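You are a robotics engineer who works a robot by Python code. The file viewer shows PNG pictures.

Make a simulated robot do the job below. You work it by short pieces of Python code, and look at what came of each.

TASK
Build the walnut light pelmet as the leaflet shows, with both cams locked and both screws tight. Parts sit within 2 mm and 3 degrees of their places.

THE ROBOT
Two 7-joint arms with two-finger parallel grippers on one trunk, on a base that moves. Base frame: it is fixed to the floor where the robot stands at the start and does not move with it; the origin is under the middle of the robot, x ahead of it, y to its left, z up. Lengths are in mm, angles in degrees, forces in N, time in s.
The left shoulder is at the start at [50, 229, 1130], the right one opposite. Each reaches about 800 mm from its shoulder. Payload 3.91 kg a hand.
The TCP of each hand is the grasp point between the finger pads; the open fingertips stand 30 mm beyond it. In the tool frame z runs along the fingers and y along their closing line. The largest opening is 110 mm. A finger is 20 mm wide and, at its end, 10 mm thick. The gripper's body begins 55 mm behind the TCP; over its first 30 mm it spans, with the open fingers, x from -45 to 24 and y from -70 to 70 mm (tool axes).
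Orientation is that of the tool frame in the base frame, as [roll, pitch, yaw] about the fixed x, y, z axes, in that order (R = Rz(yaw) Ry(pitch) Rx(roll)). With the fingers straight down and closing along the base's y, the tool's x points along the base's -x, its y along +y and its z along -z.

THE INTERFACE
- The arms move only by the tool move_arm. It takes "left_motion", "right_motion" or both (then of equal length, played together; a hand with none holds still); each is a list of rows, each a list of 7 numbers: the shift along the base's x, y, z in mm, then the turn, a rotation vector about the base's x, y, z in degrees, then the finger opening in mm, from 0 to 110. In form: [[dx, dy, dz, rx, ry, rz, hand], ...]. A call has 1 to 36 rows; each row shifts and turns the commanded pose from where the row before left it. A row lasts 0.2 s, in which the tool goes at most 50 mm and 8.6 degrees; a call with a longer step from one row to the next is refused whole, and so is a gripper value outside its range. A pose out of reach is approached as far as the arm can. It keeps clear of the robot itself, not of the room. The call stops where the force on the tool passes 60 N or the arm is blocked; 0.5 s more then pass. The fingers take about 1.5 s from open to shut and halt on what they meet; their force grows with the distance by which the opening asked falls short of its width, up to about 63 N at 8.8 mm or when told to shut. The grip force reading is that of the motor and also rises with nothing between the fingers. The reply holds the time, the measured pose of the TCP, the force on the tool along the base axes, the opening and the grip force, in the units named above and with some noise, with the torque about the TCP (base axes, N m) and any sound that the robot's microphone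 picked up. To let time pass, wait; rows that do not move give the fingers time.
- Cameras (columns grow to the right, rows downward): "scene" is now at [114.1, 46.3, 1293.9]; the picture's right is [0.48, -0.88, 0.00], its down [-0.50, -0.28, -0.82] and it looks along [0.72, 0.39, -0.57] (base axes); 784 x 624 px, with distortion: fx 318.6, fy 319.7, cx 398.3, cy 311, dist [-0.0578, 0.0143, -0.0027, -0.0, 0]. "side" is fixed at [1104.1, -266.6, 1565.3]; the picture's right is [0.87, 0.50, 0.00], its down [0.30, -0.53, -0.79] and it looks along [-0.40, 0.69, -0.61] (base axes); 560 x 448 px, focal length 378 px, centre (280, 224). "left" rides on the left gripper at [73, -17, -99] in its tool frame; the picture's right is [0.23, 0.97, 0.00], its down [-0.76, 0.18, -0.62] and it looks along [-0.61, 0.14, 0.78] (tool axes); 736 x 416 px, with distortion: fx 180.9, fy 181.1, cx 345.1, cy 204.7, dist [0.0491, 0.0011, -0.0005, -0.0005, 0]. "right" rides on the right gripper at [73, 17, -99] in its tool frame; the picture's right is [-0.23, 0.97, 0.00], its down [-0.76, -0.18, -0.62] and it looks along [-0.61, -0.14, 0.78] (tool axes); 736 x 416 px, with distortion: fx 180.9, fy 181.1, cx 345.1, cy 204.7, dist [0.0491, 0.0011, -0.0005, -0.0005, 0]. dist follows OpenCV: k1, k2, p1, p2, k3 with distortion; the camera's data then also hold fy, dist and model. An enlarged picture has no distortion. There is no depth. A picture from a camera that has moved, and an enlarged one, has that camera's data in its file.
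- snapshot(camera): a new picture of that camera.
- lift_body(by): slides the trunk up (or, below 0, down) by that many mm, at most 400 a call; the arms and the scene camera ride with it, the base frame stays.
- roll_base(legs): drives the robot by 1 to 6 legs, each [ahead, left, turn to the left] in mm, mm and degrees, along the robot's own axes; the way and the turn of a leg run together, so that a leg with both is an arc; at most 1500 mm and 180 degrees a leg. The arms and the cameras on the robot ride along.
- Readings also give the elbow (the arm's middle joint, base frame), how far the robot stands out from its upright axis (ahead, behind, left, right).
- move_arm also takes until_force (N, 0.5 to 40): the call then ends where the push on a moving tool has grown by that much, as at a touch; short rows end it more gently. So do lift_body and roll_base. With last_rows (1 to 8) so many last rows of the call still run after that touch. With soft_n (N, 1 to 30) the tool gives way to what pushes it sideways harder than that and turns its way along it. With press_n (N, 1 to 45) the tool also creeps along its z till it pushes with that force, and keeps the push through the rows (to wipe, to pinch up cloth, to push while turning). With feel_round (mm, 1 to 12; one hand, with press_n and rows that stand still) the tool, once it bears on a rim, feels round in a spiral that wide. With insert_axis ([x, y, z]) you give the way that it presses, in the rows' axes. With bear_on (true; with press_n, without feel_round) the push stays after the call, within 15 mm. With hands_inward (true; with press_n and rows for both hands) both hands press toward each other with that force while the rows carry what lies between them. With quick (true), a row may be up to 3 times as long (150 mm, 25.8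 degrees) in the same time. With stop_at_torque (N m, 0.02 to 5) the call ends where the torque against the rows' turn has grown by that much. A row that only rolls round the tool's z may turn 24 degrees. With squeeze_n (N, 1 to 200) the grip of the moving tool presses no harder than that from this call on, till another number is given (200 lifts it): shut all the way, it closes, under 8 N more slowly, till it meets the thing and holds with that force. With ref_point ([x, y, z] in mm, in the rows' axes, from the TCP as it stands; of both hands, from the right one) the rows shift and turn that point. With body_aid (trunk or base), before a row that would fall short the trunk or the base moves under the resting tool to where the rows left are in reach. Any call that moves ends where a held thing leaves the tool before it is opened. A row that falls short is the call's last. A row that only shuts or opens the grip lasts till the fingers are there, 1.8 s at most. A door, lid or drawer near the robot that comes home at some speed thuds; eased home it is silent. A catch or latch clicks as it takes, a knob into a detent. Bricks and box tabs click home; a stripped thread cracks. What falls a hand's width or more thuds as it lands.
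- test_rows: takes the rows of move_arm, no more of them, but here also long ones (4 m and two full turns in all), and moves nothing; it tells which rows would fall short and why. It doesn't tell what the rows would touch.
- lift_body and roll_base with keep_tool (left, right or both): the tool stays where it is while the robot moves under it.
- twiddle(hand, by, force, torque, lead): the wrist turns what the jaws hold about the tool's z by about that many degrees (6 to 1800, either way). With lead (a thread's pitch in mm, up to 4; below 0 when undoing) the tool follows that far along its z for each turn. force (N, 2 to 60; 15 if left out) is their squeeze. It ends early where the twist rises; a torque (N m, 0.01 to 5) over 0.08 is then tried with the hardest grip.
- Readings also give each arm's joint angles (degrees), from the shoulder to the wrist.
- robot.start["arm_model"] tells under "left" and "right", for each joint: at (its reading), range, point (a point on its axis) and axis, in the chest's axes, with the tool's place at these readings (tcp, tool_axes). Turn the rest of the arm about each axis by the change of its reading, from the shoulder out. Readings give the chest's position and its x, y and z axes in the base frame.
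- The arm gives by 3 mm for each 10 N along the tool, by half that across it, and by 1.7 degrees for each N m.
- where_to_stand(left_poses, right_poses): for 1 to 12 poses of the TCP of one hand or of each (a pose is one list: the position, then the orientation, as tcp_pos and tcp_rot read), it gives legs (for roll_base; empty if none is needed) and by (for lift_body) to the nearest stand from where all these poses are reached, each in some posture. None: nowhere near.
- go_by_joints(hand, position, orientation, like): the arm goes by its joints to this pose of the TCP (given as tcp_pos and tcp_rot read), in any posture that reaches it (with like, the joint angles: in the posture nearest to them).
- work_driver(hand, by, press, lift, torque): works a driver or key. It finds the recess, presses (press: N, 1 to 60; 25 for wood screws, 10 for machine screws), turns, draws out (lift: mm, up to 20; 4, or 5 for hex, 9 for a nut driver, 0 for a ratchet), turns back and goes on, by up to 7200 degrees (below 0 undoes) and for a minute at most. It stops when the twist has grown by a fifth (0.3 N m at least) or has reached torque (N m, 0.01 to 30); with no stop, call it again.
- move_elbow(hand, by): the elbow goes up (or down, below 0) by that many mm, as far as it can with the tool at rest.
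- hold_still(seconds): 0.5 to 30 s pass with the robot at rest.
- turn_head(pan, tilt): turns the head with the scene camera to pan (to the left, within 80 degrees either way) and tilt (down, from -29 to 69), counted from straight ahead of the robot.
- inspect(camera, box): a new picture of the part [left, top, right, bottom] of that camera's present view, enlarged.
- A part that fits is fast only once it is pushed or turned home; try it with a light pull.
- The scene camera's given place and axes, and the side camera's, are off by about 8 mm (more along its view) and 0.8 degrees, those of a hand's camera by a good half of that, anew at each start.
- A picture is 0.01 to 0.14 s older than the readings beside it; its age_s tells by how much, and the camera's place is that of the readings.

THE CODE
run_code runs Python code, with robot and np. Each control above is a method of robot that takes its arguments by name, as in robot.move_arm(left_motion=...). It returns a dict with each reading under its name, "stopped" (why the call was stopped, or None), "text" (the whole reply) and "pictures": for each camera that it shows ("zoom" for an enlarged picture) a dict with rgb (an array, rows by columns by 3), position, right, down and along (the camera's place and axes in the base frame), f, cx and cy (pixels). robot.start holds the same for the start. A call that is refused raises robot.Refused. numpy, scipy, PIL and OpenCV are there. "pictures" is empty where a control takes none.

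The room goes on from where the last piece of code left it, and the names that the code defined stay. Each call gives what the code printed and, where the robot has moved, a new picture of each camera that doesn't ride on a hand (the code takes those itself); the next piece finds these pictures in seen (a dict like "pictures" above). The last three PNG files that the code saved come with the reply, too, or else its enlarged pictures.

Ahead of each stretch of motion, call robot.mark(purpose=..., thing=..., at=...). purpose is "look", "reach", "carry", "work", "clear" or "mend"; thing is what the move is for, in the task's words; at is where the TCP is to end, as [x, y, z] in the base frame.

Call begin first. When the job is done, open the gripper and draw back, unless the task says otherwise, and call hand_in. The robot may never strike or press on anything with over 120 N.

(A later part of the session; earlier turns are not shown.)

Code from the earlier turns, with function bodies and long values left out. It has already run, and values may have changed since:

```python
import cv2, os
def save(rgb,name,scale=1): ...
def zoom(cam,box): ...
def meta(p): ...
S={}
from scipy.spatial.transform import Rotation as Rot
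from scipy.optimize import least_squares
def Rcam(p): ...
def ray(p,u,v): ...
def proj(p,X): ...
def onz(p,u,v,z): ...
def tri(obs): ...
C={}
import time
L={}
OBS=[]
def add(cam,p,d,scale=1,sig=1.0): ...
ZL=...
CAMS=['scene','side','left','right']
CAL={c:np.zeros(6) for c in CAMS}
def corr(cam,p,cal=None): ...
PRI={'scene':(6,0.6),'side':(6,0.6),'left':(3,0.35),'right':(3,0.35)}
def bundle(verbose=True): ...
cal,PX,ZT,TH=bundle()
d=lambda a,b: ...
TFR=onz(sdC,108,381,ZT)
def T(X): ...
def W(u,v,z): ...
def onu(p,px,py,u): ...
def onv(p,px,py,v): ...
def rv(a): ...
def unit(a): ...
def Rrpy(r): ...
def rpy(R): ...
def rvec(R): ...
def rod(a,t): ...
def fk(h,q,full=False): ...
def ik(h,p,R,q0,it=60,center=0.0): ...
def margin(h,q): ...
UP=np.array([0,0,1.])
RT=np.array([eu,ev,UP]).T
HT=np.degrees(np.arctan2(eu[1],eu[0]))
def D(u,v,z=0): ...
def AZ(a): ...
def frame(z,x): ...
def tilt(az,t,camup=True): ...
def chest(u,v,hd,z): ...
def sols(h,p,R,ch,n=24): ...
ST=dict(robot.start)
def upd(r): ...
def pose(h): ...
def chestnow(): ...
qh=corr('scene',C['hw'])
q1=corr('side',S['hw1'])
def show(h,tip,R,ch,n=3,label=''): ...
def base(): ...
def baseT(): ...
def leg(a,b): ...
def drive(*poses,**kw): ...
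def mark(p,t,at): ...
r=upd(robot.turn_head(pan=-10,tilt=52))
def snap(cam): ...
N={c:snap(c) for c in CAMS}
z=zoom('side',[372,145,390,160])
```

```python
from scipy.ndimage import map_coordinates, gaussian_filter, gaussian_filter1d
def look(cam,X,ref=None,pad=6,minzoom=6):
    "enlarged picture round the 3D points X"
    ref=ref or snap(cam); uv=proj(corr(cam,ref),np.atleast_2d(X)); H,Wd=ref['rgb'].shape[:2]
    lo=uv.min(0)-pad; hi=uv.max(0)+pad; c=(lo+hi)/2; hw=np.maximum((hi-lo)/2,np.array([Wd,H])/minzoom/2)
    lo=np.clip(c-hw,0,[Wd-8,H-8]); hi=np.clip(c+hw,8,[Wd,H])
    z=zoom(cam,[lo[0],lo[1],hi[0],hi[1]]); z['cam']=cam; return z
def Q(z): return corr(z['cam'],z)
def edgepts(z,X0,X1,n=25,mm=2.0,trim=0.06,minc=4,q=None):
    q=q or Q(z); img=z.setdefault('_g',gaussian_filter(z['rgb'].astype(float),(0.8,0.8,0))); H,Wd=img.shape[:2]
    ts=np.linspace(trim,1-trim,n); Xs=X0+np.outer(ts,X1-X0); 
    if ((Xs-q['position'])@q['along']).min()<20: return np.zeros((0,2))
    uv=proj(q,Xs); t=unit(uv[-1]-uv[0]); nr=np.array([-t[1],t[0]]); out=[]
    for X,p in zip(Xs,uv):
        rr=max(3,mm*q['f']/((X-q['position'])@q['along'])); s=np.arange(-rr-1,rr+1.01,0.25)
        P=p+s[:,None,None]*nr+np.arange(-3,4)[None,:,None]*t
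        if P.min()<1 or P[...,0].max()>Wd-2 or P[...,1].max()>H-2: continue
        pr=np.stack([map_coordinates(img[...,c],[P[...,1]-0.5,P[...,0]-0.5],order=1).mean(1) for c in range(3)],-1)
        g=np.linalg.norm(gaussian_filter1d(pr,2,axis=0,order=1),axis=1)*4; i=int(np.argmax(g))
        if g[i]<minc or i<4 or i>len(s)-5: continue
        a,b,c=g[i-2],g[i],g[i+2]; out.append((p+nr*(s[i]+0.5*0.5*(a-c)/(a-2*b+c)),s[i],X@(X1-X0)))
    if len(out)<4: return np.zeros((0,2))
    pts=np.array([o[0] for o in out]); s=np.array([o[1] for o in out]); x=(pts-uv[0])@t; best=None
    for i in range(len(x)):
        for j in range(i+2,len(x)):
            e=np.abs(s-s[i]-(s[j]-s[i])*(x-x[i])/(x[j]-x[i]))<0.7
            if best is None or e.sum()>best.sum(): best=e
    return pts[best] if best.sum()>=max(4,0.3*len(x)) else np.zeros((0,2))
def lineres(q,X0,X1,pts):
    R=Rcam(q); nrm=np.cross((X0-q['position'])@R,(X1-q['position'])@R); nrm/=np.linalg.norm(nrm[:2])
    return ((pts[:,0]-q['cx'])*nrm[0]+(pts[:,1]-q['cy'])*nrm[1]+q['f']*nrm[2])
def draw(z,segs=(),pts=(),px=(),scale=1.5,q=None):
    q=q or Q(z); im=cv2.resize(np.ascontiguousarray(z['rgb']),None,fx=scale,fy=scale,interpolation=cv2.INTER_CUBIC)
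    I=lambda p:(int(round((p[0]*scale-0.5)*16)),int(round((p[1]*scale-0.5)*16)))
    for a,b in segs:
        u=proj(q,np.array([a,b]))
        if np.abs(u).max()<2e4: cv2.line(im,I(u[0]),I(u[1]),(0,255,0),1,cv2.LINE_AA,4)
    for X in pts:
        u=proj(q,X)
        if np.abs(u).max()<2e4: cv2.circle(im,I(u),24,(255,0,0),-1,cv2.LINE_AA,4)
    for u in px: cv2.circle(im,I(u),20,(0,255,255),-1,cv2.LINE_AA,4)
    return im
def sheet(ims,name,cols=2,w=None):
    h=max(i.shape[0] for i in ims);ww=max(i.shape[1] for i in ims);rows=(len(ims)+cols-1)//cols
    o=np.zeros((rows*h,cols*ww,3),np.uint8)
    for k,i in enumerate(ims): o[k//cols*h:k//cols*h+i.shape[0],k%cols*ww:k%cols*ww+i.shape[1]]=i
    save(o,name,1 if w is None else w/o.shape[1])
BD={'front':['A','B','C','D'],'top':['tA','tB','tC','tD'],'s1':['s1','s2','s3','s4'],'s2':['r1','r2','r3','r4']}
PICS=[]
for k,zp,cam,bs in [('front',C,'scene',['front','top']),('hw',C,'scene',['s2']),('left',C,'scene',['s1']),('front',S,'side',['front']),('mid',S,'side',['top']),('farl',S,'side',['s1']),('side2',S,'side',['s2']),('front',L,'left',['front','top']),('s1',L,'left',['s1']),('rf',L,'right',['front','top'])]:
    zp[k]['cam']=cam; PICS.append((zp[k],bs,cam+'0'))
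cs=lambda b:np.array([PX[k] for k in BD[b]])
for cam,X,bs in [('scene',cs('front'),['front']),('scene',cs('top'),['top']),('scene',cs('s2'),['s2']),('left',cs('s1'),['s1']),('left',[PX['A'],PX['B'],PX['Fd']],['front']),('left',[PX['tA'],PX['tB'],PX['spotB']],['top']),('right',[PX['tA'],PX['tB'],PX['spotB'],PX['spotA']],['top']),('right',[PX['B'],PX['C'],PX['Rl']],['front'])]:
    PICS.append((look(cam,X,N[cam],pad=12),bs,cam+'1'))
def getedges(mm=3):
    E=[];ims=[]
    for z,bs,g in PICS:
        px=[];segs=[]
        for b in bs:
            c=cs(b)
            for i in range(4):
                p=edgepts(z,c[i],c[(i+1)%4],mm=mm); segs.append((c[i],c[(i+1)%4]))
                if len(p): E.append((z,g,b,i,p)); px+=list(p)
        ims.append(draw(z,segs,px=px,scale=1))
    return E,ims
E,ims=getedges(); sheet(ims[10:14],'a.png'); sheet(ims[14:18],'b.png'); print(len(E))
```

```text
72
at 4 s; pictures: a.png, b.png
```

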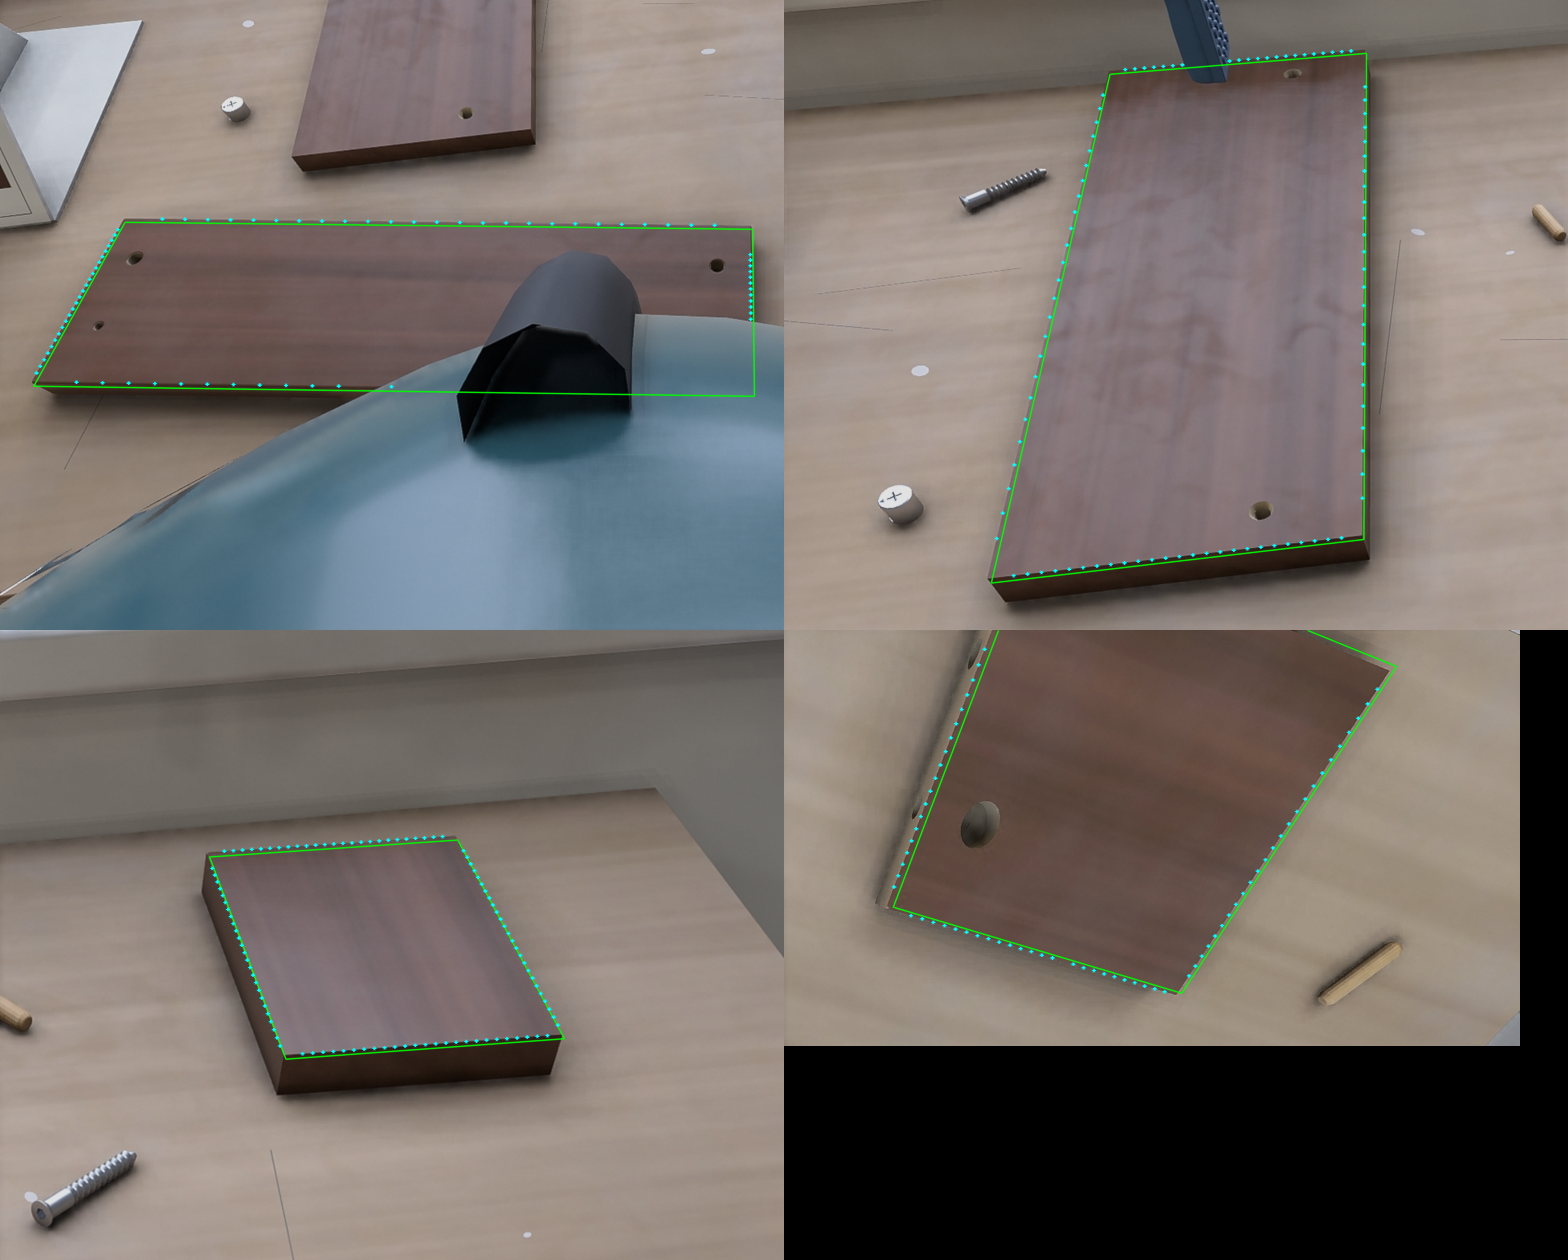

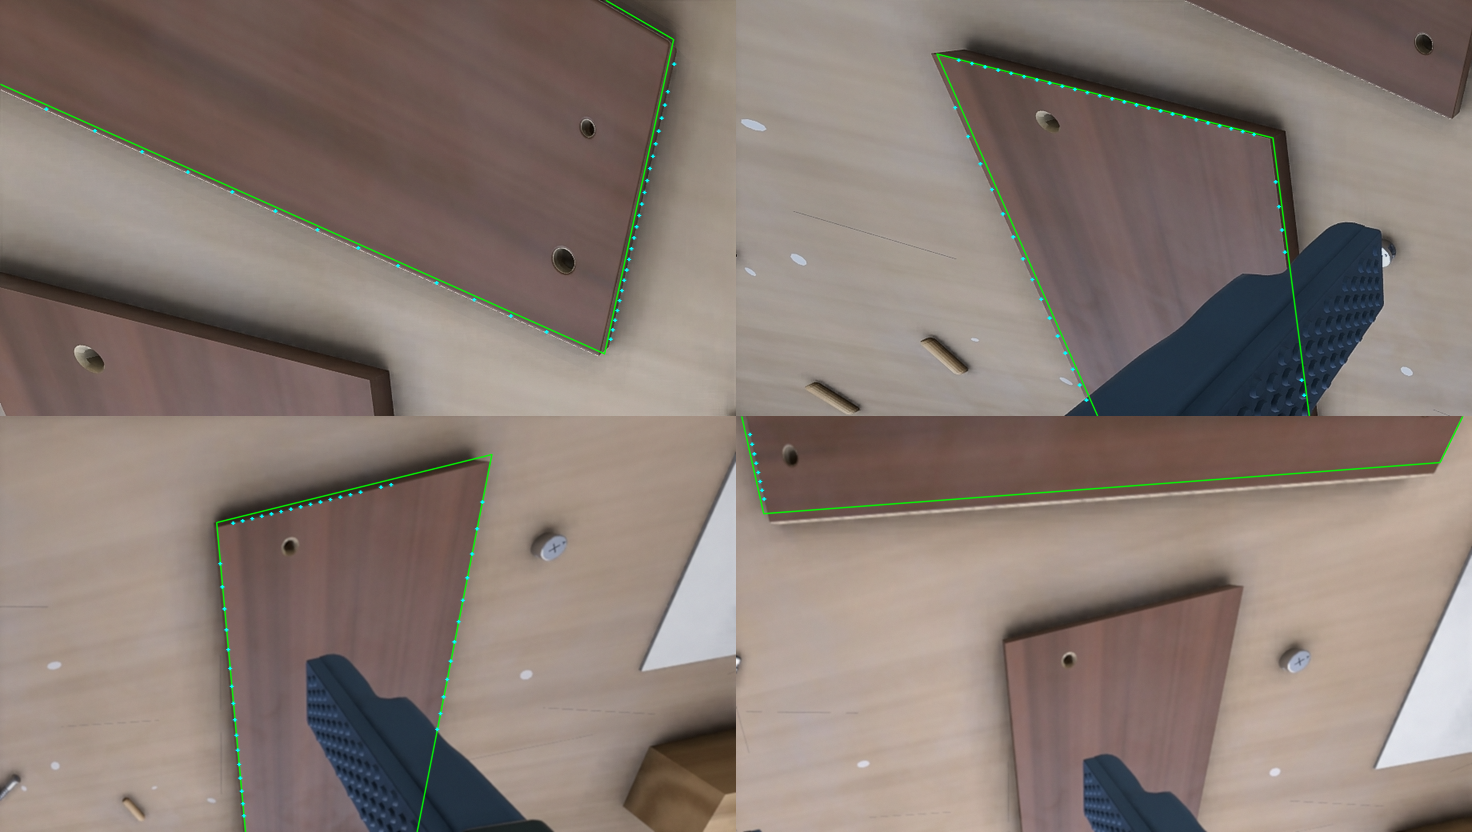

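```python
def rectpar(c):
    c=np.array([T(x) for x in c])[:,:2]; m=c.mean(0); a=(c[1]-c[0]+c[2]-c[3])/2; b=(c[3]-c[0]+c[2]-c[1])/2
    return np.array([m[0],m[1],np.arctan2(a[1],a[0]),np.linalg.norm(a),np.linalg.norm(b)*np.sign(a[0]*b[1]-a[1]*b[0])])
def rectc(r,z):
    a=np.array([np.cos(r[2]),np.sin(r[2])]);b=np.array([-a[1],a[0]])
    o=[]
    for i,j in((-1,-1),(1,-1),(1,1),(-1,1)):
        p=r[:2]+a*i*r[3]/2+b*j*r[4]/2; X=W(p[0],p[1],0); X[2]=z; o.append(X)
    return np.array(o)
# point observations: (picture, group, name, u, v)
PO=[]
for o in OBS:
    if o[4] in ('Ll','Ls','Rl','Rs','th1','th2','scam','spotA','spotB','spotC','spotD','sb','sd','sp'): PO.append((dict(o[1],cam=o[0]),o[0]+'0',o[4],o[2],o[3]))
def addp(i,d,off=(0,0)):
    for k,(u,v) in d.items(): PO.append((PICS[i][0],PICS[i][2],k,u-off[0],v-off[1]))
addp(10,{'Ll':(135,258),'Ls':(98,325),'Rl':(717,265),'th1':(466,113),'spotA':(248,23),'spotC':(708,51)})
addp(11,{'th1':(1261,510),'th2':(1293,73),'spotA':(920,370),'spotB':(1417,232)},(784,0))
addp(13,{'scam':(980,824)},(784,630))
addp(14,{'Ls':(587,128),'Ll':(563,260),'th1':(89,358)})
addp(15,{'th1':(1047,121),'spotC':(753,125),'spotD':(798,259),'spotA':(1406,371),'Ll':(1423,43),'spotB':(1066,381)},(736,0))
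addp(16,{'th1':(290,546),'spotC':(54,665),'spotD':(55,765),'spotA':(526,675),'spotB':(211,800)},(0,416))
addp(17,{'Rl':(790,455),'th1':(1069,660),'spotC':(863,764),'spotA':(1275,772)},(736,416))
ZTAB=ZT
def bundle2(E,PO,extra=None,verbose=True):
    global ZTAB,TH,RECT
    G=sorted({e[1] for e in E}|{p[1] for p in PO}); G=[g for g in G if not g.startswith('side')]
    names=sorted({p[2] for p in PO}); B=list(BD)
    x0=np.r_[np.concatenate([CAL[c] for c in CAMS]),ZTAB,TH,np.concatenate([rectpar(cs(b)) for b in B]),np.ravel([PX[n] for n in names]),np.zeros(6*len(G))]
    o1=26+5*len(B);o2=o1+3*len(names)
    def res(x,parts=False):
        cal={c:x[6*i:6*i+6] for i,c in enumerate(CAMS)}; zt,th=x[24:26]
        rc={b:rectc(x[26+5*i:31+5*i],zt+th) for i,b in enumerate(B)}; X=dict(zip(names,x[o1:o2].reshape(-1,3)))
        gp=dict(zip(G,x[o2:].reshape(-1,6))); cache={}
        def q(z,g):
            k=(g,z['f'],z['cx'],z['cy'])
            if k not in cache: cache[k]=corr(z['cam'],z,cal[z['cam']]+gp.get(g,0))
            return cache[k]
        r1=[]
        for z,g,b,i,p in E:
            e=lineres(q(z,g),rc[b][i],rc[b][(i+1)%4],p); n=len(e)//2; r1.append(np.array([e[:n].mean(),e[n:].mean()])/0.4)
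        r2=[(proj(q(z,g),X[n])-[u,v])/0.8 for z,g,n,u,v in PO]
        r=r1+r2+[np.r_[cal[c][:3]/PRI[c][0],cal[c][3:]/PRI[c][1]] for c in CAMS]+[np.r_[v[:3]/GS[0],v[3:]/GS[1]] for v in gp.values()]
        r.append(np.array([(X[n][2]-zt-th*{'top':1,'mid':.5,'tab':0}[ZL[n]])/0.05 for n in names if n in ZL]))
        if extra: r.append(extra(cal,zt,th,X))
        if parts: return r1,r2,cal,rc,X,gp
        return np.concatenate(r)
    s=least_squares(res,x0,loss='soft_l1',f_scale=1.5,x_scale='jac',max_nfev=25)
    r1,r2,cal,rc,X,gp=res(s.x,True); sg=np.sqrt(np.abs(np.diag(np.linalg.pinv(s.jac.T@s.jac))))
    CAL.update(cal); PX.update(X); ZTAB,TH=s.x[24:26]; RECT={b:s.x[26+5*i:31+5*i] for i,b in enumerate(B)}
    for b in B: PX.update(dict(zip(BD[b],rc[b])))
    if verbose:
        print('rms',np.sqrt(np.mean(s.fun**2)),'zt,th',s.x[24:26],sg[24:26])
        for i,c in enumerate(CAMS): print(c,cal[c],sg[6*i:6*i+6])
        for b in B: print(b,RECT[b],np.degrees(RECT[b][2]))
        for g in gp: print(g,gp[g])
        print([(e[1],e[2],e[3],np.round(r,1).tolist()) for e,r in zip(E,r1) if np.abs(r).max()>3],[(p[1],p[2],np.round(r,1).tolist()) for p,r in zip(PO,r2) if np.abs(r).max()>2.5])
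GS=(0.5,0.08)
t0=time.time(); bundle2(E,PO,verbose=False); E,ims=getedges(1.2); bundle2(E,PO); print(time.time()-t0)
```

```text
rms 0.7269735950186799 zt,th [841.45  17.63] [2.01 0.18]
scene [  0.38   2.4  -16.62  -0.61  -0.78  -0.31] [1.55 1.77 1.94 0.07 0.09 0.08]
side [-5.57  2.81 -0.11 -0.37 -0.06  0.05] [2.4  1.76 3.22 0.04 0.08 0.06]
left [-0.28  0.81 12.35  0.18  0.36  0.11] [1.54 1.78 1.92 0.09 0.08 0.09]
right [ 5.91  3.05 -1.48 -0.13 -0.56 -0.11] [1.66 1.99 1.8  0.12 0.09 0.1 ]
front [ 123.29  600.33   -0.17  105.68 -399.91] -9.887275155133063
top [442.81 608.79  -1.58 160.47 400.81] -90.69003421157747
s1 [  82.93 1030.61    0.    107.19 -142.2 ] 0.20254976349834033
s2 [ 533.26  169.8    -0.04  142.36 -107.17] -2.4947608773223306
left0 [-0.34 -0.42  0.24  0.05  0.01  0.01]
left1 [ 0.33  0.45 -0.11 -0.04  0.01 -0.01]
right0 [ 0.36  0.26  0.06 -0.04 -0.01  0.03]
right1 [-0.23 -0.18 -0.09  0.04 -0.01 -0.04]
scene0 [-0.18  0.11  0.03  0.02  0.01  0.02]
scene1 [ 0.18 -0.09 -0.09 -0.03 -0.02 -0.02]
[('side0', 'top', 0, [7.1, 6.8])] []
30.5339617729187
at 4 s; pictures: none, as the robot has not moved
```

```python
PRI2={'scene':(5,5,12,0.6),'side':(5,5,12,0.6),'left':(3,3,8,0.35),'right':(3,3,8,0.35)}
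MNT={'left':dict(position=np.array([73.5,-14.7,-98.8]),right=np.array([0.2255,0.974,0.0005]),down=np.array([-0.7615,0.177,-0.6235]),along=np.array([-0.6075,0.1405,0.782])),
     'right':dict(position=np.array([74.2,16.5,-98.9]),right=np.array([-0.2275,0.974,-0.0005]),down=np.array([-0.762,-0.178,-0.623]),along=np.array([-0.606,-0.1415,0.7825]))}
def intool(h,z):
    q=dict(z); q.update(MNT[h]); return corr(h,q)
ims=[];FZ={}
for h in('left','right'):
    ref=intool(h,N[h])
    for s in(-1,1):
        c=proj(ref,np.array([0,55.*s,22])); z=zoom(h,[c[0]-40,c[1]-23,c[0]+40,c[1]+23]); z['cam']=h; FZ[h,s]=z
        y=55.*s; segs=[((10,y,30),(-10,y,30)),((10,y,30),(10,y,0)),((-10,y,30),(-10,y,0)),((10,y,30),(10,y+10*s,30))]
        ims.append(draw(z,[(np.array(a,float),np.array(b,float)) for a,b in segs],scale=1,q=intool(h,z)))
        ims[-1]=np.clip(ims[-1].astype(float)*1.4,0,255).astype(np.uint8)
sheet(ims,'a.png')
```

```text
at 4 s; pictures: a.png
```

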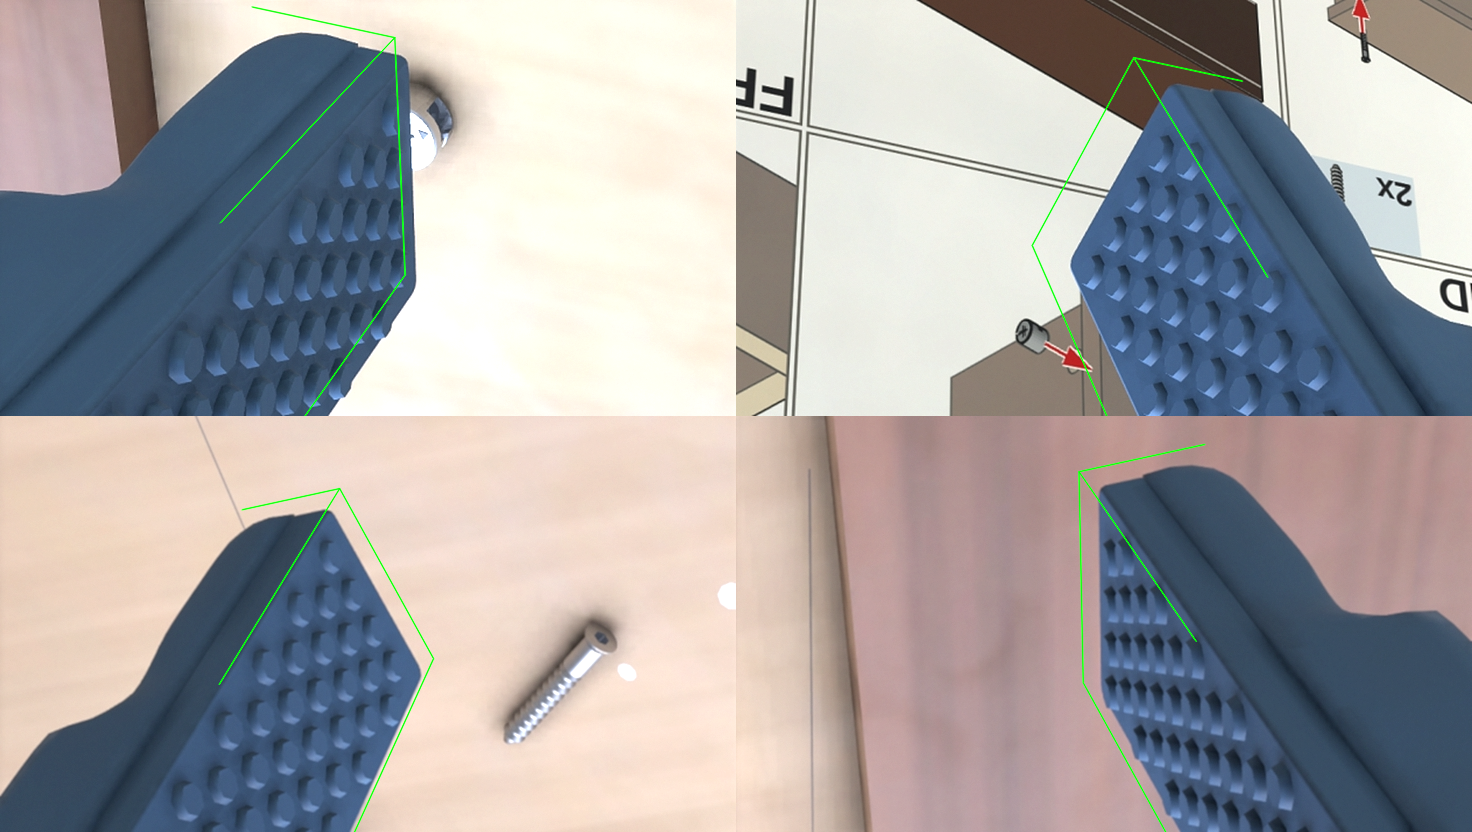

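```python
FO=[('left',-1,1,407,57),('left',-1,-1,416,286),('left',1,1,436,84),('left',1,-1,333,265),('right',-1,1,331,94),('right',-1,-1,422,256),('right',1,1,365,70),('right',1,-1,366,287)]
for c in CAMS: PRI[c]=(np.array(PRI2[c][:3],float),PRI2[c][3])
FG=np.array([10,55.8,30.])
def fres(cal,fg):
    r=[]
    for h,s,sx,u,v in FO:
        q=dict(FZ[h,s]); q.update(MNT[h]); q=corr(h,q,cal[h])
        r.append((proj(q,fg*[sx,s,1])-[u,v])/3)
    return np.concatenate(r)
def extra(cal,zt,th,X):
    fg=FG.copy()
    f=lambda g:np.r_[fres(cal,g),(g-FG)/[0.4,0.5,1.0]]
    r=f(fg); J=np.array([(f(fg+0.01*e)-r)/0.01 for e in np.eye(3)]).T
    fg=fg-np.linalg.lstsq(J,r,rcond=None)[0]; extra.fg=fg
    return f(fg)
E=[e for e in E if not(e[1]=='side0' and e[2]=='top' and e[3]==0)]
bundle2(E,PO,extra); print(extra.fg, fres(CAL,extra.fg))
for k in ['Rl','Rs','Ll','Ls','th1','th2','sb','sd','sp','scam']: print(k,T(PX[k]))
```

```text
rms 0.49694036579207956 zt,th [840.55  17.57] [1.27 0.18]
scene [  1.62   3.6  -15.03  -0.62  -0.81  -0.33] [0.76 0.91 1.21 0.07 0.08 0.07]
side [-6.66  4.2   2.43 -0.37 -0.07  0.03] [1.59 1.41 1.92 0.04 0.06 0.05]
left [-2.38 -0.72 13.16  0.19  0.37  0.07] [0.23 0.63 1.13 0.09 0.07 0.07]
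right [ 5.53  1.5  -0.29 -0.14 -0.57 -0.14] [0.27 0.66 1.2  0.12 0.08 0.08]
front [ 122.52  598.86   -0.17  105.46 -398.95] -9.86882225053437
top [441.28 607.47  -1.58 160.08 399.66] -90.65495777151312
s1 [  82.   1028.15    0.    106.97 -141.91] 0.23587217356190354
s2 [ 531.59  169.63   -0.04  142.01 -106.9 ] -2.4646419726865036
left0 [ 0.14 -0.24  0.7   0.01  0.04  0.04]
left1 [ 0.63  0.1  -0.34 -0.    0.02  0.01]
right0 [ 0.3   0.51  0.17 -0.09 -0.02  0.07]
right1 [-0.79 -0.07 -0.3   0.05 -0.03 -0.05]
scene0 [-0.21  0.2   0.03  0.02  0.    0.02]
scene1 [ 0.22 -0.16 -0.05 -0.03 -0.02 -0.02]
[] []
[ 9.78 55.79 29.63] [-0.27 -0.   -0.28  1.25  0.   -0.67 -0.09 -0.   -0.12 -0.42  0.64  1.04 -0.24  0.84  0.2  -2.33]
Rl [115.88 418.44  12.85]
Rs [ 72.62 426.18  12.86]
Ll [177.21 770.76  12.86]
Ls [134.02 778.57  12.86]
th1 [261.74 574.46  12.87]
th2 [619.5  570.42  12.86]
sb [101.7  957.11   4.07]
sd [ 57.38 956.78   4.07]
sp [  28.31 1053.66    4.07]
scam [101.23 981.23  12.86]
at 4 s; pictures: none, as the robot has not moved
```

```python
TFR=TFR.copy(); TFR[2]=ZTAB; ZT=ZTAB
def perp(d):
    d=unit(d); a=np.cross(d,[0,0,1.]) if abs(d[2])<0.9 else np.cross(d,[1.,0,0]); a=unit(a); return a,np.cross(d,a)
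def circ(c,d,r,n=24):
    a,b=perp(d); t=np.linspace(0,2*np.pi,n+1); P=c+r*(np.outer(np.cos(t),a)+np.outer(np.sin(t),b)); return list(zip(P[:-1],P[1:]))
def cyl(q,a,b,r):
    n=unit(np.cross(b-a,(a+b)/2-q['position']))*r
    return circ(a,b-a,r)+circ(b,b-a,r)+[(a+n,b+n),(a-n,b-n)]
def crop(z,X,half=70,out=420,q=None):
    "sub-picture round X as its own camera"
    q=q or Q(z); c=proj(q,X); s=out/(2*half)
    M=np.array([[s,0,-(c[0]-half)*s+0.5*s-0.5],[0,s,-(c[1]-half)*s+0.5*s-0.5]])
    o={k:v for k,v in z.items() if k not in('rgb','_g')}
    o['rgb']=cv2.warpAffine(np.ascontiguousarray(z['rgb']),M,(out,out),flags=cv2.INTER_CUBIC); o['f']=z['f']*s; o['cx']=(z['cx']-c[0]+half)*s; o['cy']=(z['cy']-c[1]+half)*s
    return o
def close(cam,X,mm=30,out=500,ref=None):
    "picture of +-mm round X"
    ref=ref or snap(cam); q=corr(cam,ref); dist=np.linalg.norm(X-q['position'])
    z=look(cam,[X+mm*1.0*q[k]*s for k in('right','down') for s in(-1,1)],ref,pad=1,minzoom=8)
    qq=Q(z); half=np.abs(proj(qq,np.array([X+mm*q['right'],X+mm*q['down']]))-proj(qq,X)).max()
    return crop(z,X,half,out)
def tri0(obs): return tri([(Q(z),u,v) for z,u,v in obs])
qh=corr('scene',C['hw']); q1=corr('side',S['hw1']); q2=corr('side',S['hw2'])
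HW={'dw1':(onz(q1,229,99,ZT+4),onz(q1,289,90,ZT+4),4),'b1':(onz(q2,379,80,ZT+3.5),onz(q2,422,134,ZT+3.5),3.5),'b2':(onz(q2,128,357,ZT+3.5),onz(q2,142,435,ZT+3.5),3.5)}
ims=[];V={}
for cam in('scene','side'):
    for k,(a,b,r) in HW.items():
        z=close(cam,(a+b)/2,26); V[cam,k]=z; ims.append(draw(z,cyl(Q(z),a,b,r),scale=1))
sheet(ims,'a.png',3)
for k,(a,b,r) in HW.items(): print(k,T(a),T(b),np.linalg.norm(a-b))
```

```text
dw1 [451.18 420.51   4.  ] [478.3  430.83   4.  ] 29.014903306277883
b1 [206.11 329.37   3.5 ] [231.85 300.78   3.5 ] 38.477021026479214
b2 [144.38 168.35   3.5 ] [161.04 134.61   3.5 ] 37.62441724582183
at 4 s; pictures: a.png
```

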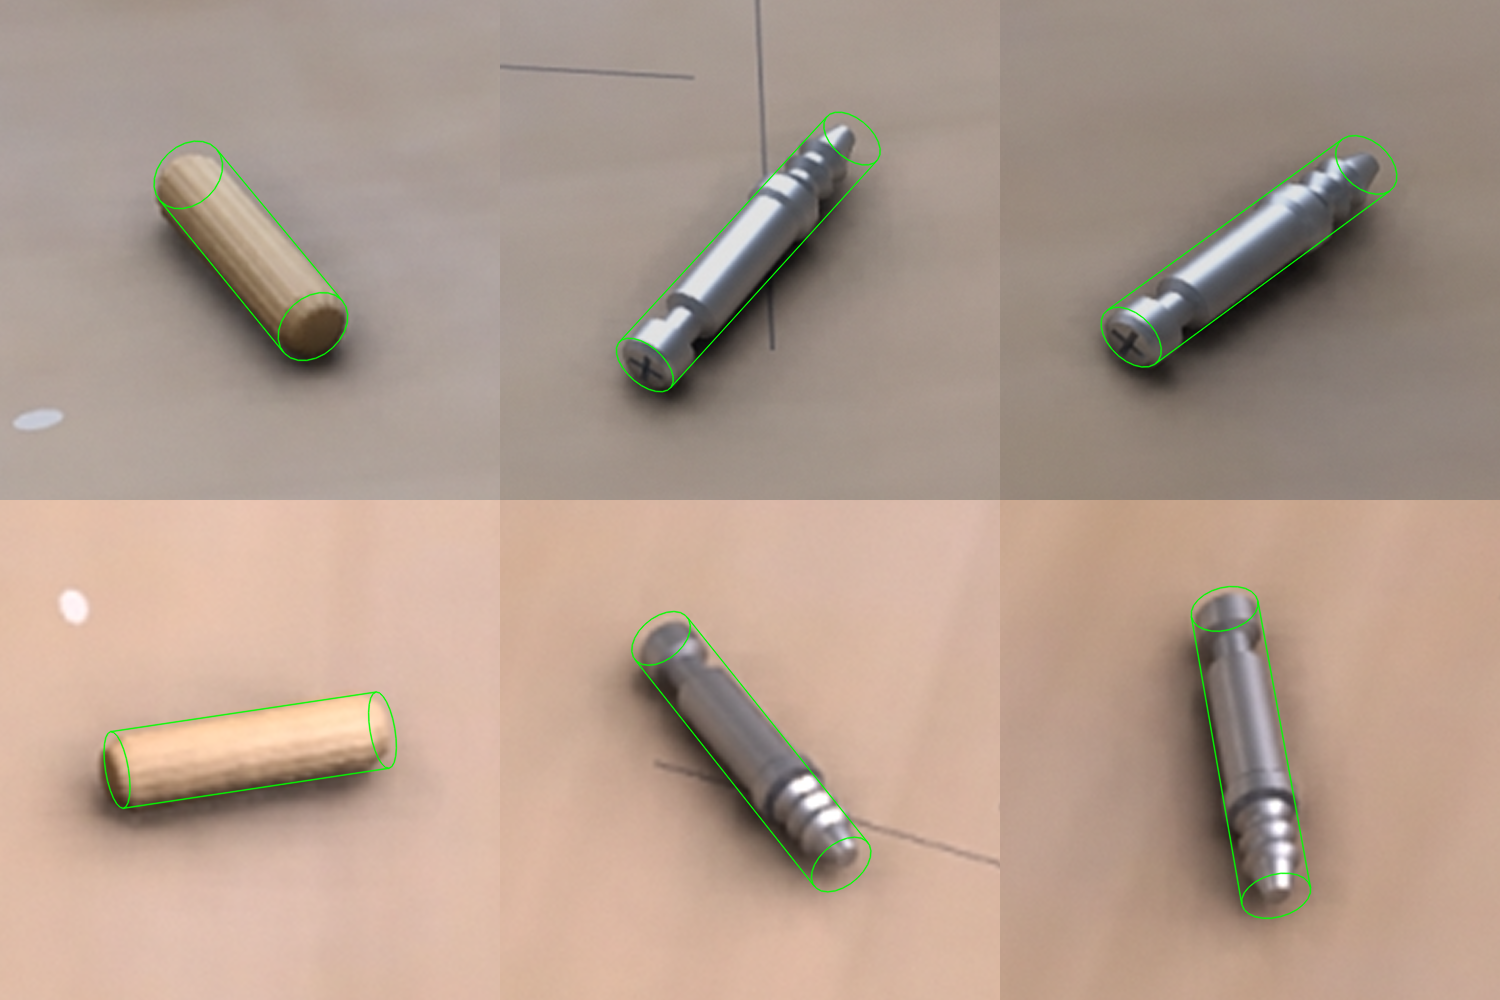

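```python
from scipy.interpolate import CubicSpline, PchipInterpolator
from scipy.spatial.transform import RotationSpline, Slerp
OPEN={'left':110.,'right':110.}; LOG=[]
def dense(p0,R0,o0,wps,n=400):
    P=[p0]+[np.array(w[0],float) for w in wps]; Rs=[R0]+[w[1] for w in wps]; O=[o0]
    for w in wps: O.append(O[-1] if len(w)<3 or w[2] is None else w[2])
    s=[0]
    for i in range(1,len(P)): s.append(s[-1]+max(0.05,np.linalg.norm(P[i]-P[i-1])/45,np.linalg.norm(rvec(Rs[i]@Rs[i-1].T))/8))
    s=np.array(s); t=np.linspace(0,s[-1],n); Rr=Rot.from_matrix(np.array(Rs))
    Pp=np.array([np.interp(t,s,np.array(P)[:,k]) for k in range(3)]).T; Rq=Slerp(s,Rr)(np.clip(t,0,s[-1])).as_quat(); Oo=np.interp(t,s,O)
    if len(P)>2:   # round the corners
        for i in range(1,n):
            if Rq[i]@Rq[i-1]<0: Rq[i]*=-1
        A=np.c_[Pp,Rq]; B=A.copy()
        for k in range(1,len(P)-1):
            w=0.45*min(s[k]-s[k-1],s[k+1]-s[k]); m=np.abs(t-s[k])<w
            g=lambda x:np.array([np.interp(x,t,A[:,j]) for j in range(7)])
            a,b,c=g(s[k]-w),g(s[k]),g(s[k]+w); x=((t[m]-s[k]+w)/(2*w))[:,None]; B[m]=(1-x)**2*a+2*x*(1-x)*b+x*x*c
        Pp,Rq=B[:,:3],B[:,3:]
    Rm=Rot.from_quat(Rq); ds=np.maximum(np.linalg.norm(np.diff(Pp,axis=0),axis=1)/45,np.degrees((Rm[1:]*Rm[:-1].inv()).magnitude())/8)+1e-7
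    return np.r_[0,np.cumsum(ds)],Pp,Rm,Oo
def profile(n):
    r=min(3.0,n/2); t=(np.arange(n)+0.5); v=np.minimum(1,np.minimum(t/r*1.2,(n-t)/r)); return np.r_[0,np.cumsum(v)]/v.sum()
def plan(sp=0.9,nmin=2,start=None,**hw):
    Dn={h:dense(*(start[h] if start and h in start else here(h)),OPEN[h],w) for h,w in hw.items() if w}
    Lm=max(d[0][-1] for d in Dn.values()); n=nmin
    while np.diff(profile(n)).max()*Lm>sp: n+=1
    out={}
    for h,(s,Pp,Rm,Oo) in Dn.items():
        x=np.clip(profile(n)*s[-1],0,s[-1]); Pn=np.array([np.interp(x,s,Pp[:,k]) for k in range(3)]).T; Rn=Slerp(s,Rm)(x); On=np.interp(x,s,Oo)
        out[h]=np.c_[np.diff(Pn,axis=0),np.degrees((Rn[1:]*Rn[:-1].inv()).as_rotvec()),np.clip(On[1:],0,110)]
    return out
def here(h): return pose(h)
def kwrows(rows): return {h+'_motion':np.round(r,3).tolist() for h,r in rows.items()}
def test(rows):
    n=len(next(iter(rows.values())))
    if n>36:
        k=2; rr={}
        for h,r in rows.items():
            o=[]
            for i in range(0,n,k):
                b=r[i:i+k]; R=np.eye(3)
                for x in b: R=rv(x[3:6])@R
                o.append(np.r_[b[:,:3].sum(0),rvec(R),b[-1,6]])
            rr[h]=np.array(o)
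        rows=rr
    t=robot.test_rows(**kwrows(rows))['text']; print('test(%d rows):'%n,t); return t
def brief(r,hs):
    for h in hs:
        p,R=pose(h); print(' ',h,'T',T(p),'F',RT.T@np.array(r[h+'_ft_force']),'M',RT.T@np.array(r[h+'_wrist_torque']),'open',r[h+'_opening'],'grip',r[h+'_finger_force'],'q',r[h+'_joint angles'])
    known=set(robot.start.keys()); ex=[l for l in r['text'].split('\n') if l.split(':')[0] not in known]
    print('  t',r['t'],'stopped',r['stopped'],'chest z',r['chest position'][2],ex)
def run(rows,**kw):
    n=len(next(iter(rows.values())))
    for i in range(0,n,36):
        r=upd(robot.move_arm(**kwrows({h:np.array(x)[i:i+36] for h,x in rows.items()}),**kw))
        if r['stopped']: break
    for h in rows: OPEN[h]=float(np.array(rows[h])[-1,6])
    LOG.append({k:v for k,v in r.items() if k!='pictures'}); LOG[-1]['cams']={c:meta(p) for c,p in r['pictures'].items()}
    brief(r,rows); return r
def at(pt,R,tool): return np.asarray(pt,float)-R@np.asarray(tool,float)
Rp=tilt(21.3,45,False); dd=AZ(21.3); cpt=W(450.4,420.2,0)+dd*5.0
pre=at(cpt+UP*25,Rp,(10,0,30))
rows=plan(right=[(pre+UP*60-dd*20,Rp,30),(pre,Rp,24)]); t=test(rows)
```

```text
test(11 rows): every row is in reach
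at 4 s; pictures: scene, side
```

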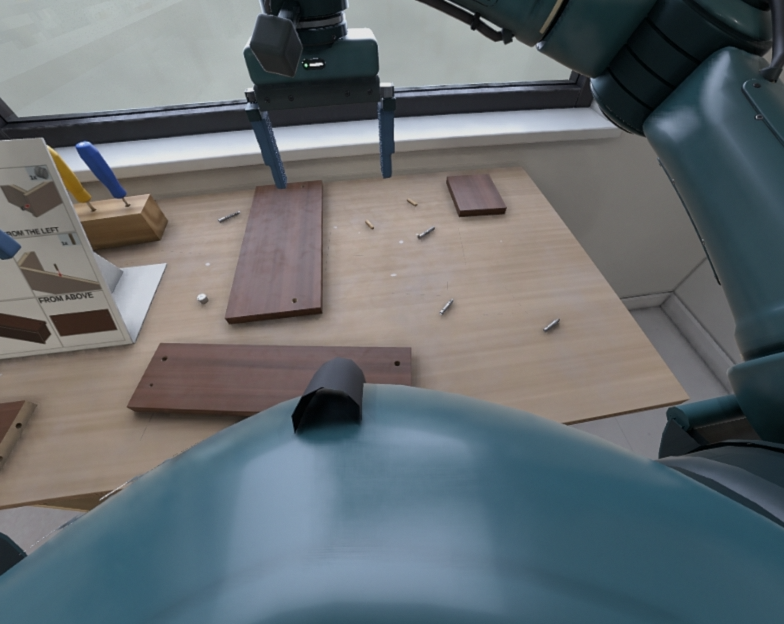

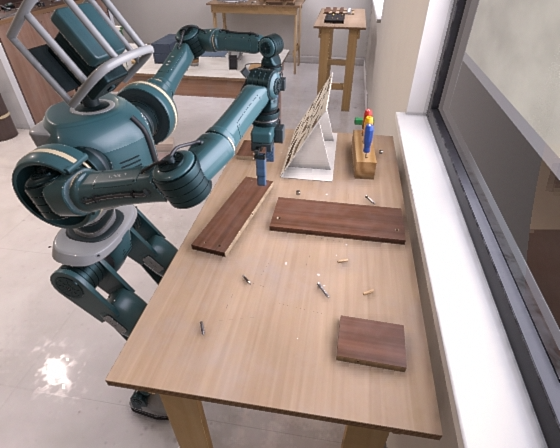

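```python
Ri=tilt(110,45,True); ins=at(PX['Rl']+UP*35,Ri,(7.5,0,27.5))
rows2=plan(right=[(pre+UP*60-dd*20,Rp,30),(pre,Rp,24),(pre+UP*100-D(100,0),Rp,24),(ins+UP*60,Ri,24),(ins,Ri,24)]); t=test(rows2)
mark('reach','dowel',pre-UP*24)
r=run(rows); print(list(r['pictures']))
def camrel(h,p=None):
    p=p or snap(h); P,R=pose(h); return R.T@(p['position']-P), rvec((R.T@Rcam(p))@Rcam(MNT[h]).T)
print(camrel('right'),camrel('left'))
print(pose('right')[0]-pre, rvec(pose('right')[1]@Rp.T))
a=W(450.4,420.2,4); b=a+dd*30
z=close('right',(a+b)/2,45,700); z2=close('scene',(a+b)/2+UP*15,45,700)
def fsegs(h,o=None,P=None):
    p,R=P or pose(h); o=ST[h+'_opening'] if o is None else o; S_=[]
    for s in(-1,1):
        y=s*(o/2+0.8); c=[p+R@np.array(v) for v in((10,y,0),(10,y,30),(-10,y,30),(-10,y,0))]; S_+=list(zip(c[:-1],c[1:]))
    return S_
sheet([draw(k,cyl(Q(k),a,b,4)+fsegs('right'),scale=1) for k in(z,z2)],'a.png')
```

```text
test(32 rows): every row is in reach
  right T [441.17 417.21  50.95] F [-0.08  0.89 -0.2 ] M [ 0.   -0.02  0.02] open 24.1 grip 0.0 q [82.1, 22.8, -97.0, 78.4, -130.6, 45.7, -126.8]
  t 6.9 stopped None chest z 1131.2 ["right joints allow a turn about the tool's z of: [340.0, -80.0]"]
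[]
(array([  71.67,   16.21, -100.52]), array([ 0.17, -0.2 , -0.02])) (array([ 74.08, -14.97, -98.3 ]), array([-0.08, -0.01, -0.02]))
[-0.78  0.06 -2.33] [-0.31  0.12  0.09]
at 7 s; pictures: scene, side, a.png
```

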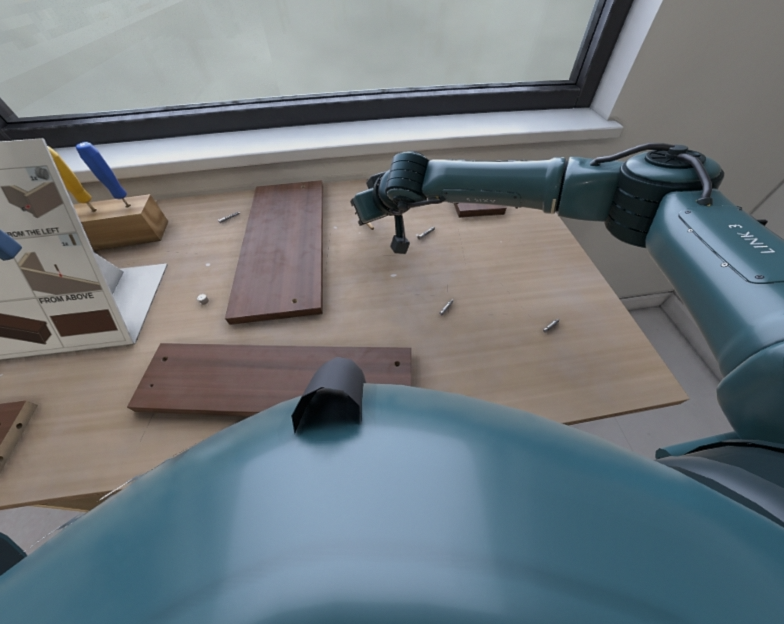

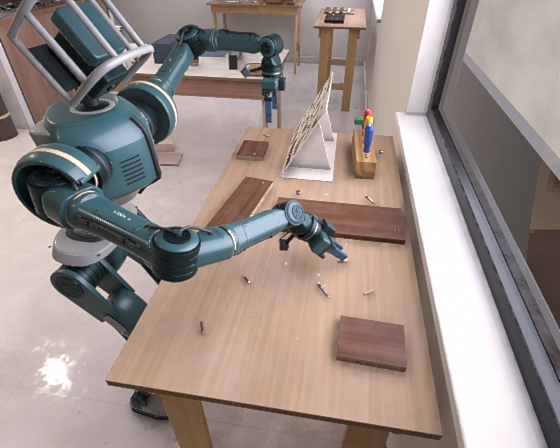

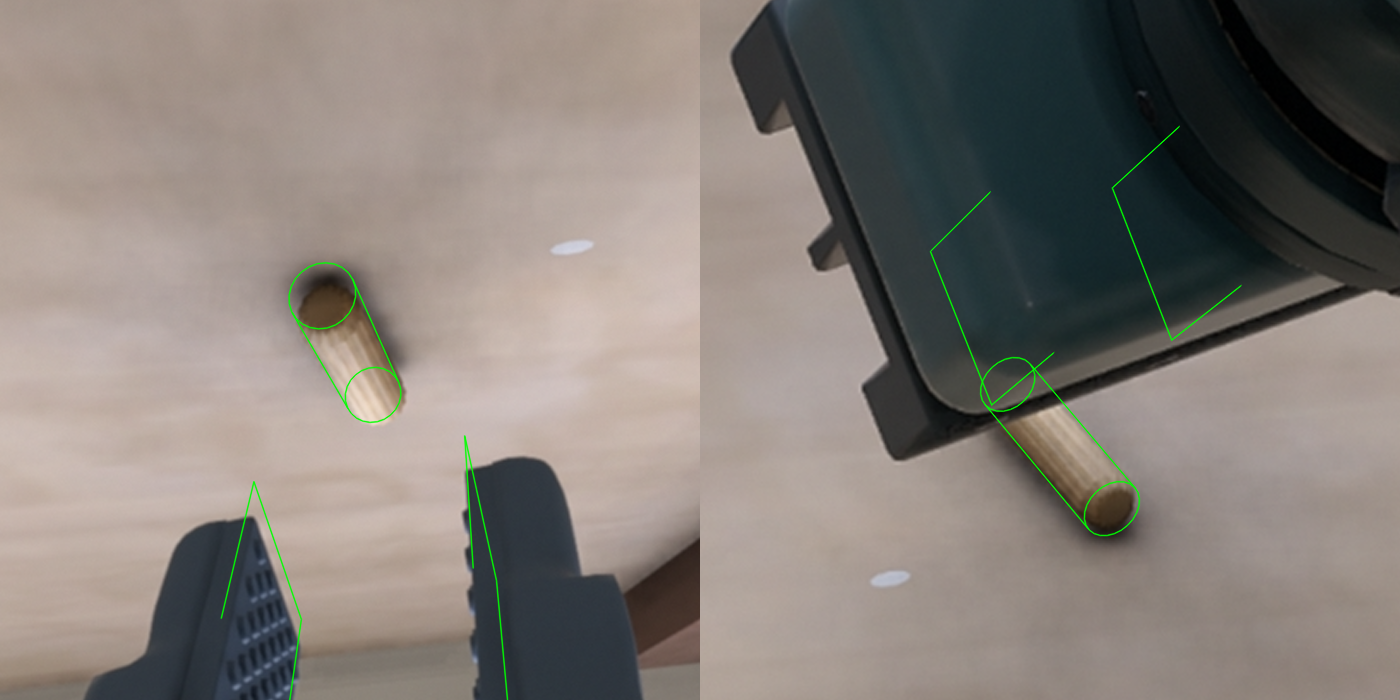

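```python
def campose(h,p=None):
    p=p or snap(h); R=Rcam(p)@Rcam(MNT[h]).T; return p['position']-R@MNT[h]['position'],R
for i in range(3):
    r=upd(robot.hold_still(seconds=0.5))
    for h in('right','left'):
        p=snap(h); c=campose(h,p); f=fk(h,ST[h+'_joint angles']); ch=chestnow()
        print(h,'read',T(pose(h)[0]),'cam',T(c[0]),'fk',T(ch[0]+ch[1]@f[0]),p['position'],rvec(c[1]@pose(h)[1].T))
print(T(pre))
```

```text
right read [441.27 417.18  51.25] cam [442.03 416.92  54.68] fk [443.09 416.57  52.76] [747.6 385.2 912.8] [ 0.05 -0.24 -0.12]
left read [193.13 872.49 254.45] cam [192.47 872.42 253.99] fk [193.48 874.75 254.25] [ 389.1  749.2 1193.3] [0.08 0.02 0.02]
right read [441.36 417.14  51.35] cam [442.09 416.77  54.69] fk [443.09 416.57  52.76] [747.7 385.1 912.8] [-0.16 -0.03 -0.13]
left read [193.13 872.49 254.45] cam [192.47 872.42 253.99] fk [193.48 874.75 254.25] [ 389.1  749.2 1193.3] [0.08 0.02 0.02]
right read [441.32 417.05  51.25] cam [442.09 416.76  54.68] fk [443.09 416.57  52.76] [747.7 385.1 912.8] [-0.04 -0.05 -0.07]
left read [193.04 872.53 254.45] cam [192.47 872.42 253.99] fk [193.48 874.75 254.25] [ 389.1  749.2 1193.3] [0.07 0.02 0.03]
[441.88 416.88  53.28]
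at 8 s; pictures: scene, side
```

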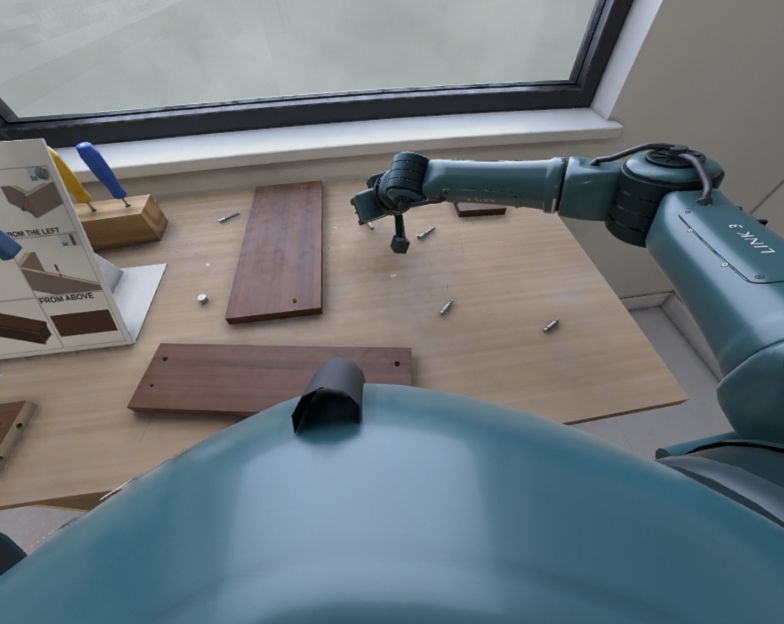

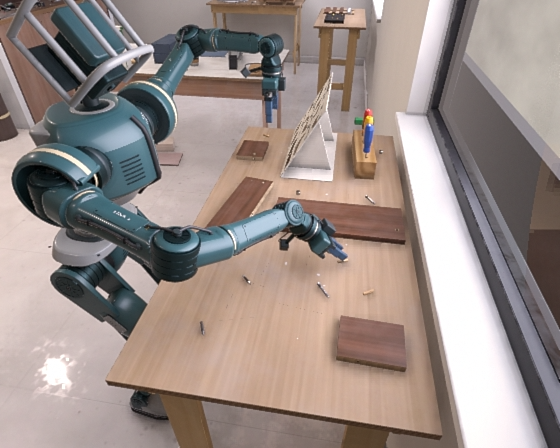

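```python
def here(h): return campose(h)
def brief(r,hs):
    for h in hs:
        p,R=here(h); print(' ',h,'T',T(p),'read-cam',RT.T@(pose(h)[0]-p),'F',RT.T@np.array(r[h+'_ft_force']),'M',RT.T@np.array(r[h+'_wrist_torque']),'open',r[h+'_opening'],'grip',r[h+'_finger_force'],'q',r[h+'_joint angles'])
    known=set(robot.start.keys()); ex=[l for l in r['text'].split('\n') if l.split(':')[0] not in known]
    print('  t',r['t'],'stopped',r['stopped'],'chest z',r['chest position'][2],ex)
def lin(d,steps,o): return np.array([np.r_[unit(d)*s,0,0,0,o] for s in steps])
def tp(h,v): p,R=here(h); return p+R@np.asarray(v,float)
def fsegs(h,o=None,P=None):
    p,R=P or here(h); o=ST[h+'_opening'] if o is None else o; S_=[]
    for s in(-1,1):
        y=s*(o/2+0.8); c=[p+R@np.array(v) for v in((10,y,0),(10,y,30),(-10,y,30),(-10,y,0))]; S_+=list(zip(c[:-1],c[1:]))
    return S_
r0=plan(sp=0.11,right=[(at(cpt+UP*4,Rp,(10,0,30)),Rp,18)])['right']
rows={'right':np.r_[r0,lin(-UP,[0.8]*9,18)]}; print(len(r0))
r=run(rows,until_force=2.5); print('corner',T(tp('right',(10,0,30))))
z=close('right',(a+b)/2,30,700); z2=close('side',(a+b)/2,30,700)
sheet([draw(k,cyl(Q(k),a,b,4)+fsegs('right'),scale=1) for k in(z,z2)],'a.png')
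```

```text
8
  right T [442.71 416.77  28.2 ] read-cam [-0.31  0.29 -0.44] F [0.04 0.09 0.  ] M [-0.04 -0.04  0.  ] open 18.0 grip 0.0 q [79.4, 22.1, -97.5, 76.4, -133.3, 43.2, -125.4]
  t 12.1 stopped stopped in row 16 (right hand): the force on the tool changed by as much as was asked; the commanded pose now lies on the row's line, as far along as the tool got chest z 1131.2 ["right joints allow a turn about the tool's z of: [340.0, -90.0]", "stopped in row 16 (right hand): the force on the tool changed by as much as was asked; the commanded pose now lies on the row's line, as far along as the tool got"]
corner [455.96 421.99  -0.04]
at 12 s; pictures: scene, side, a.png
```

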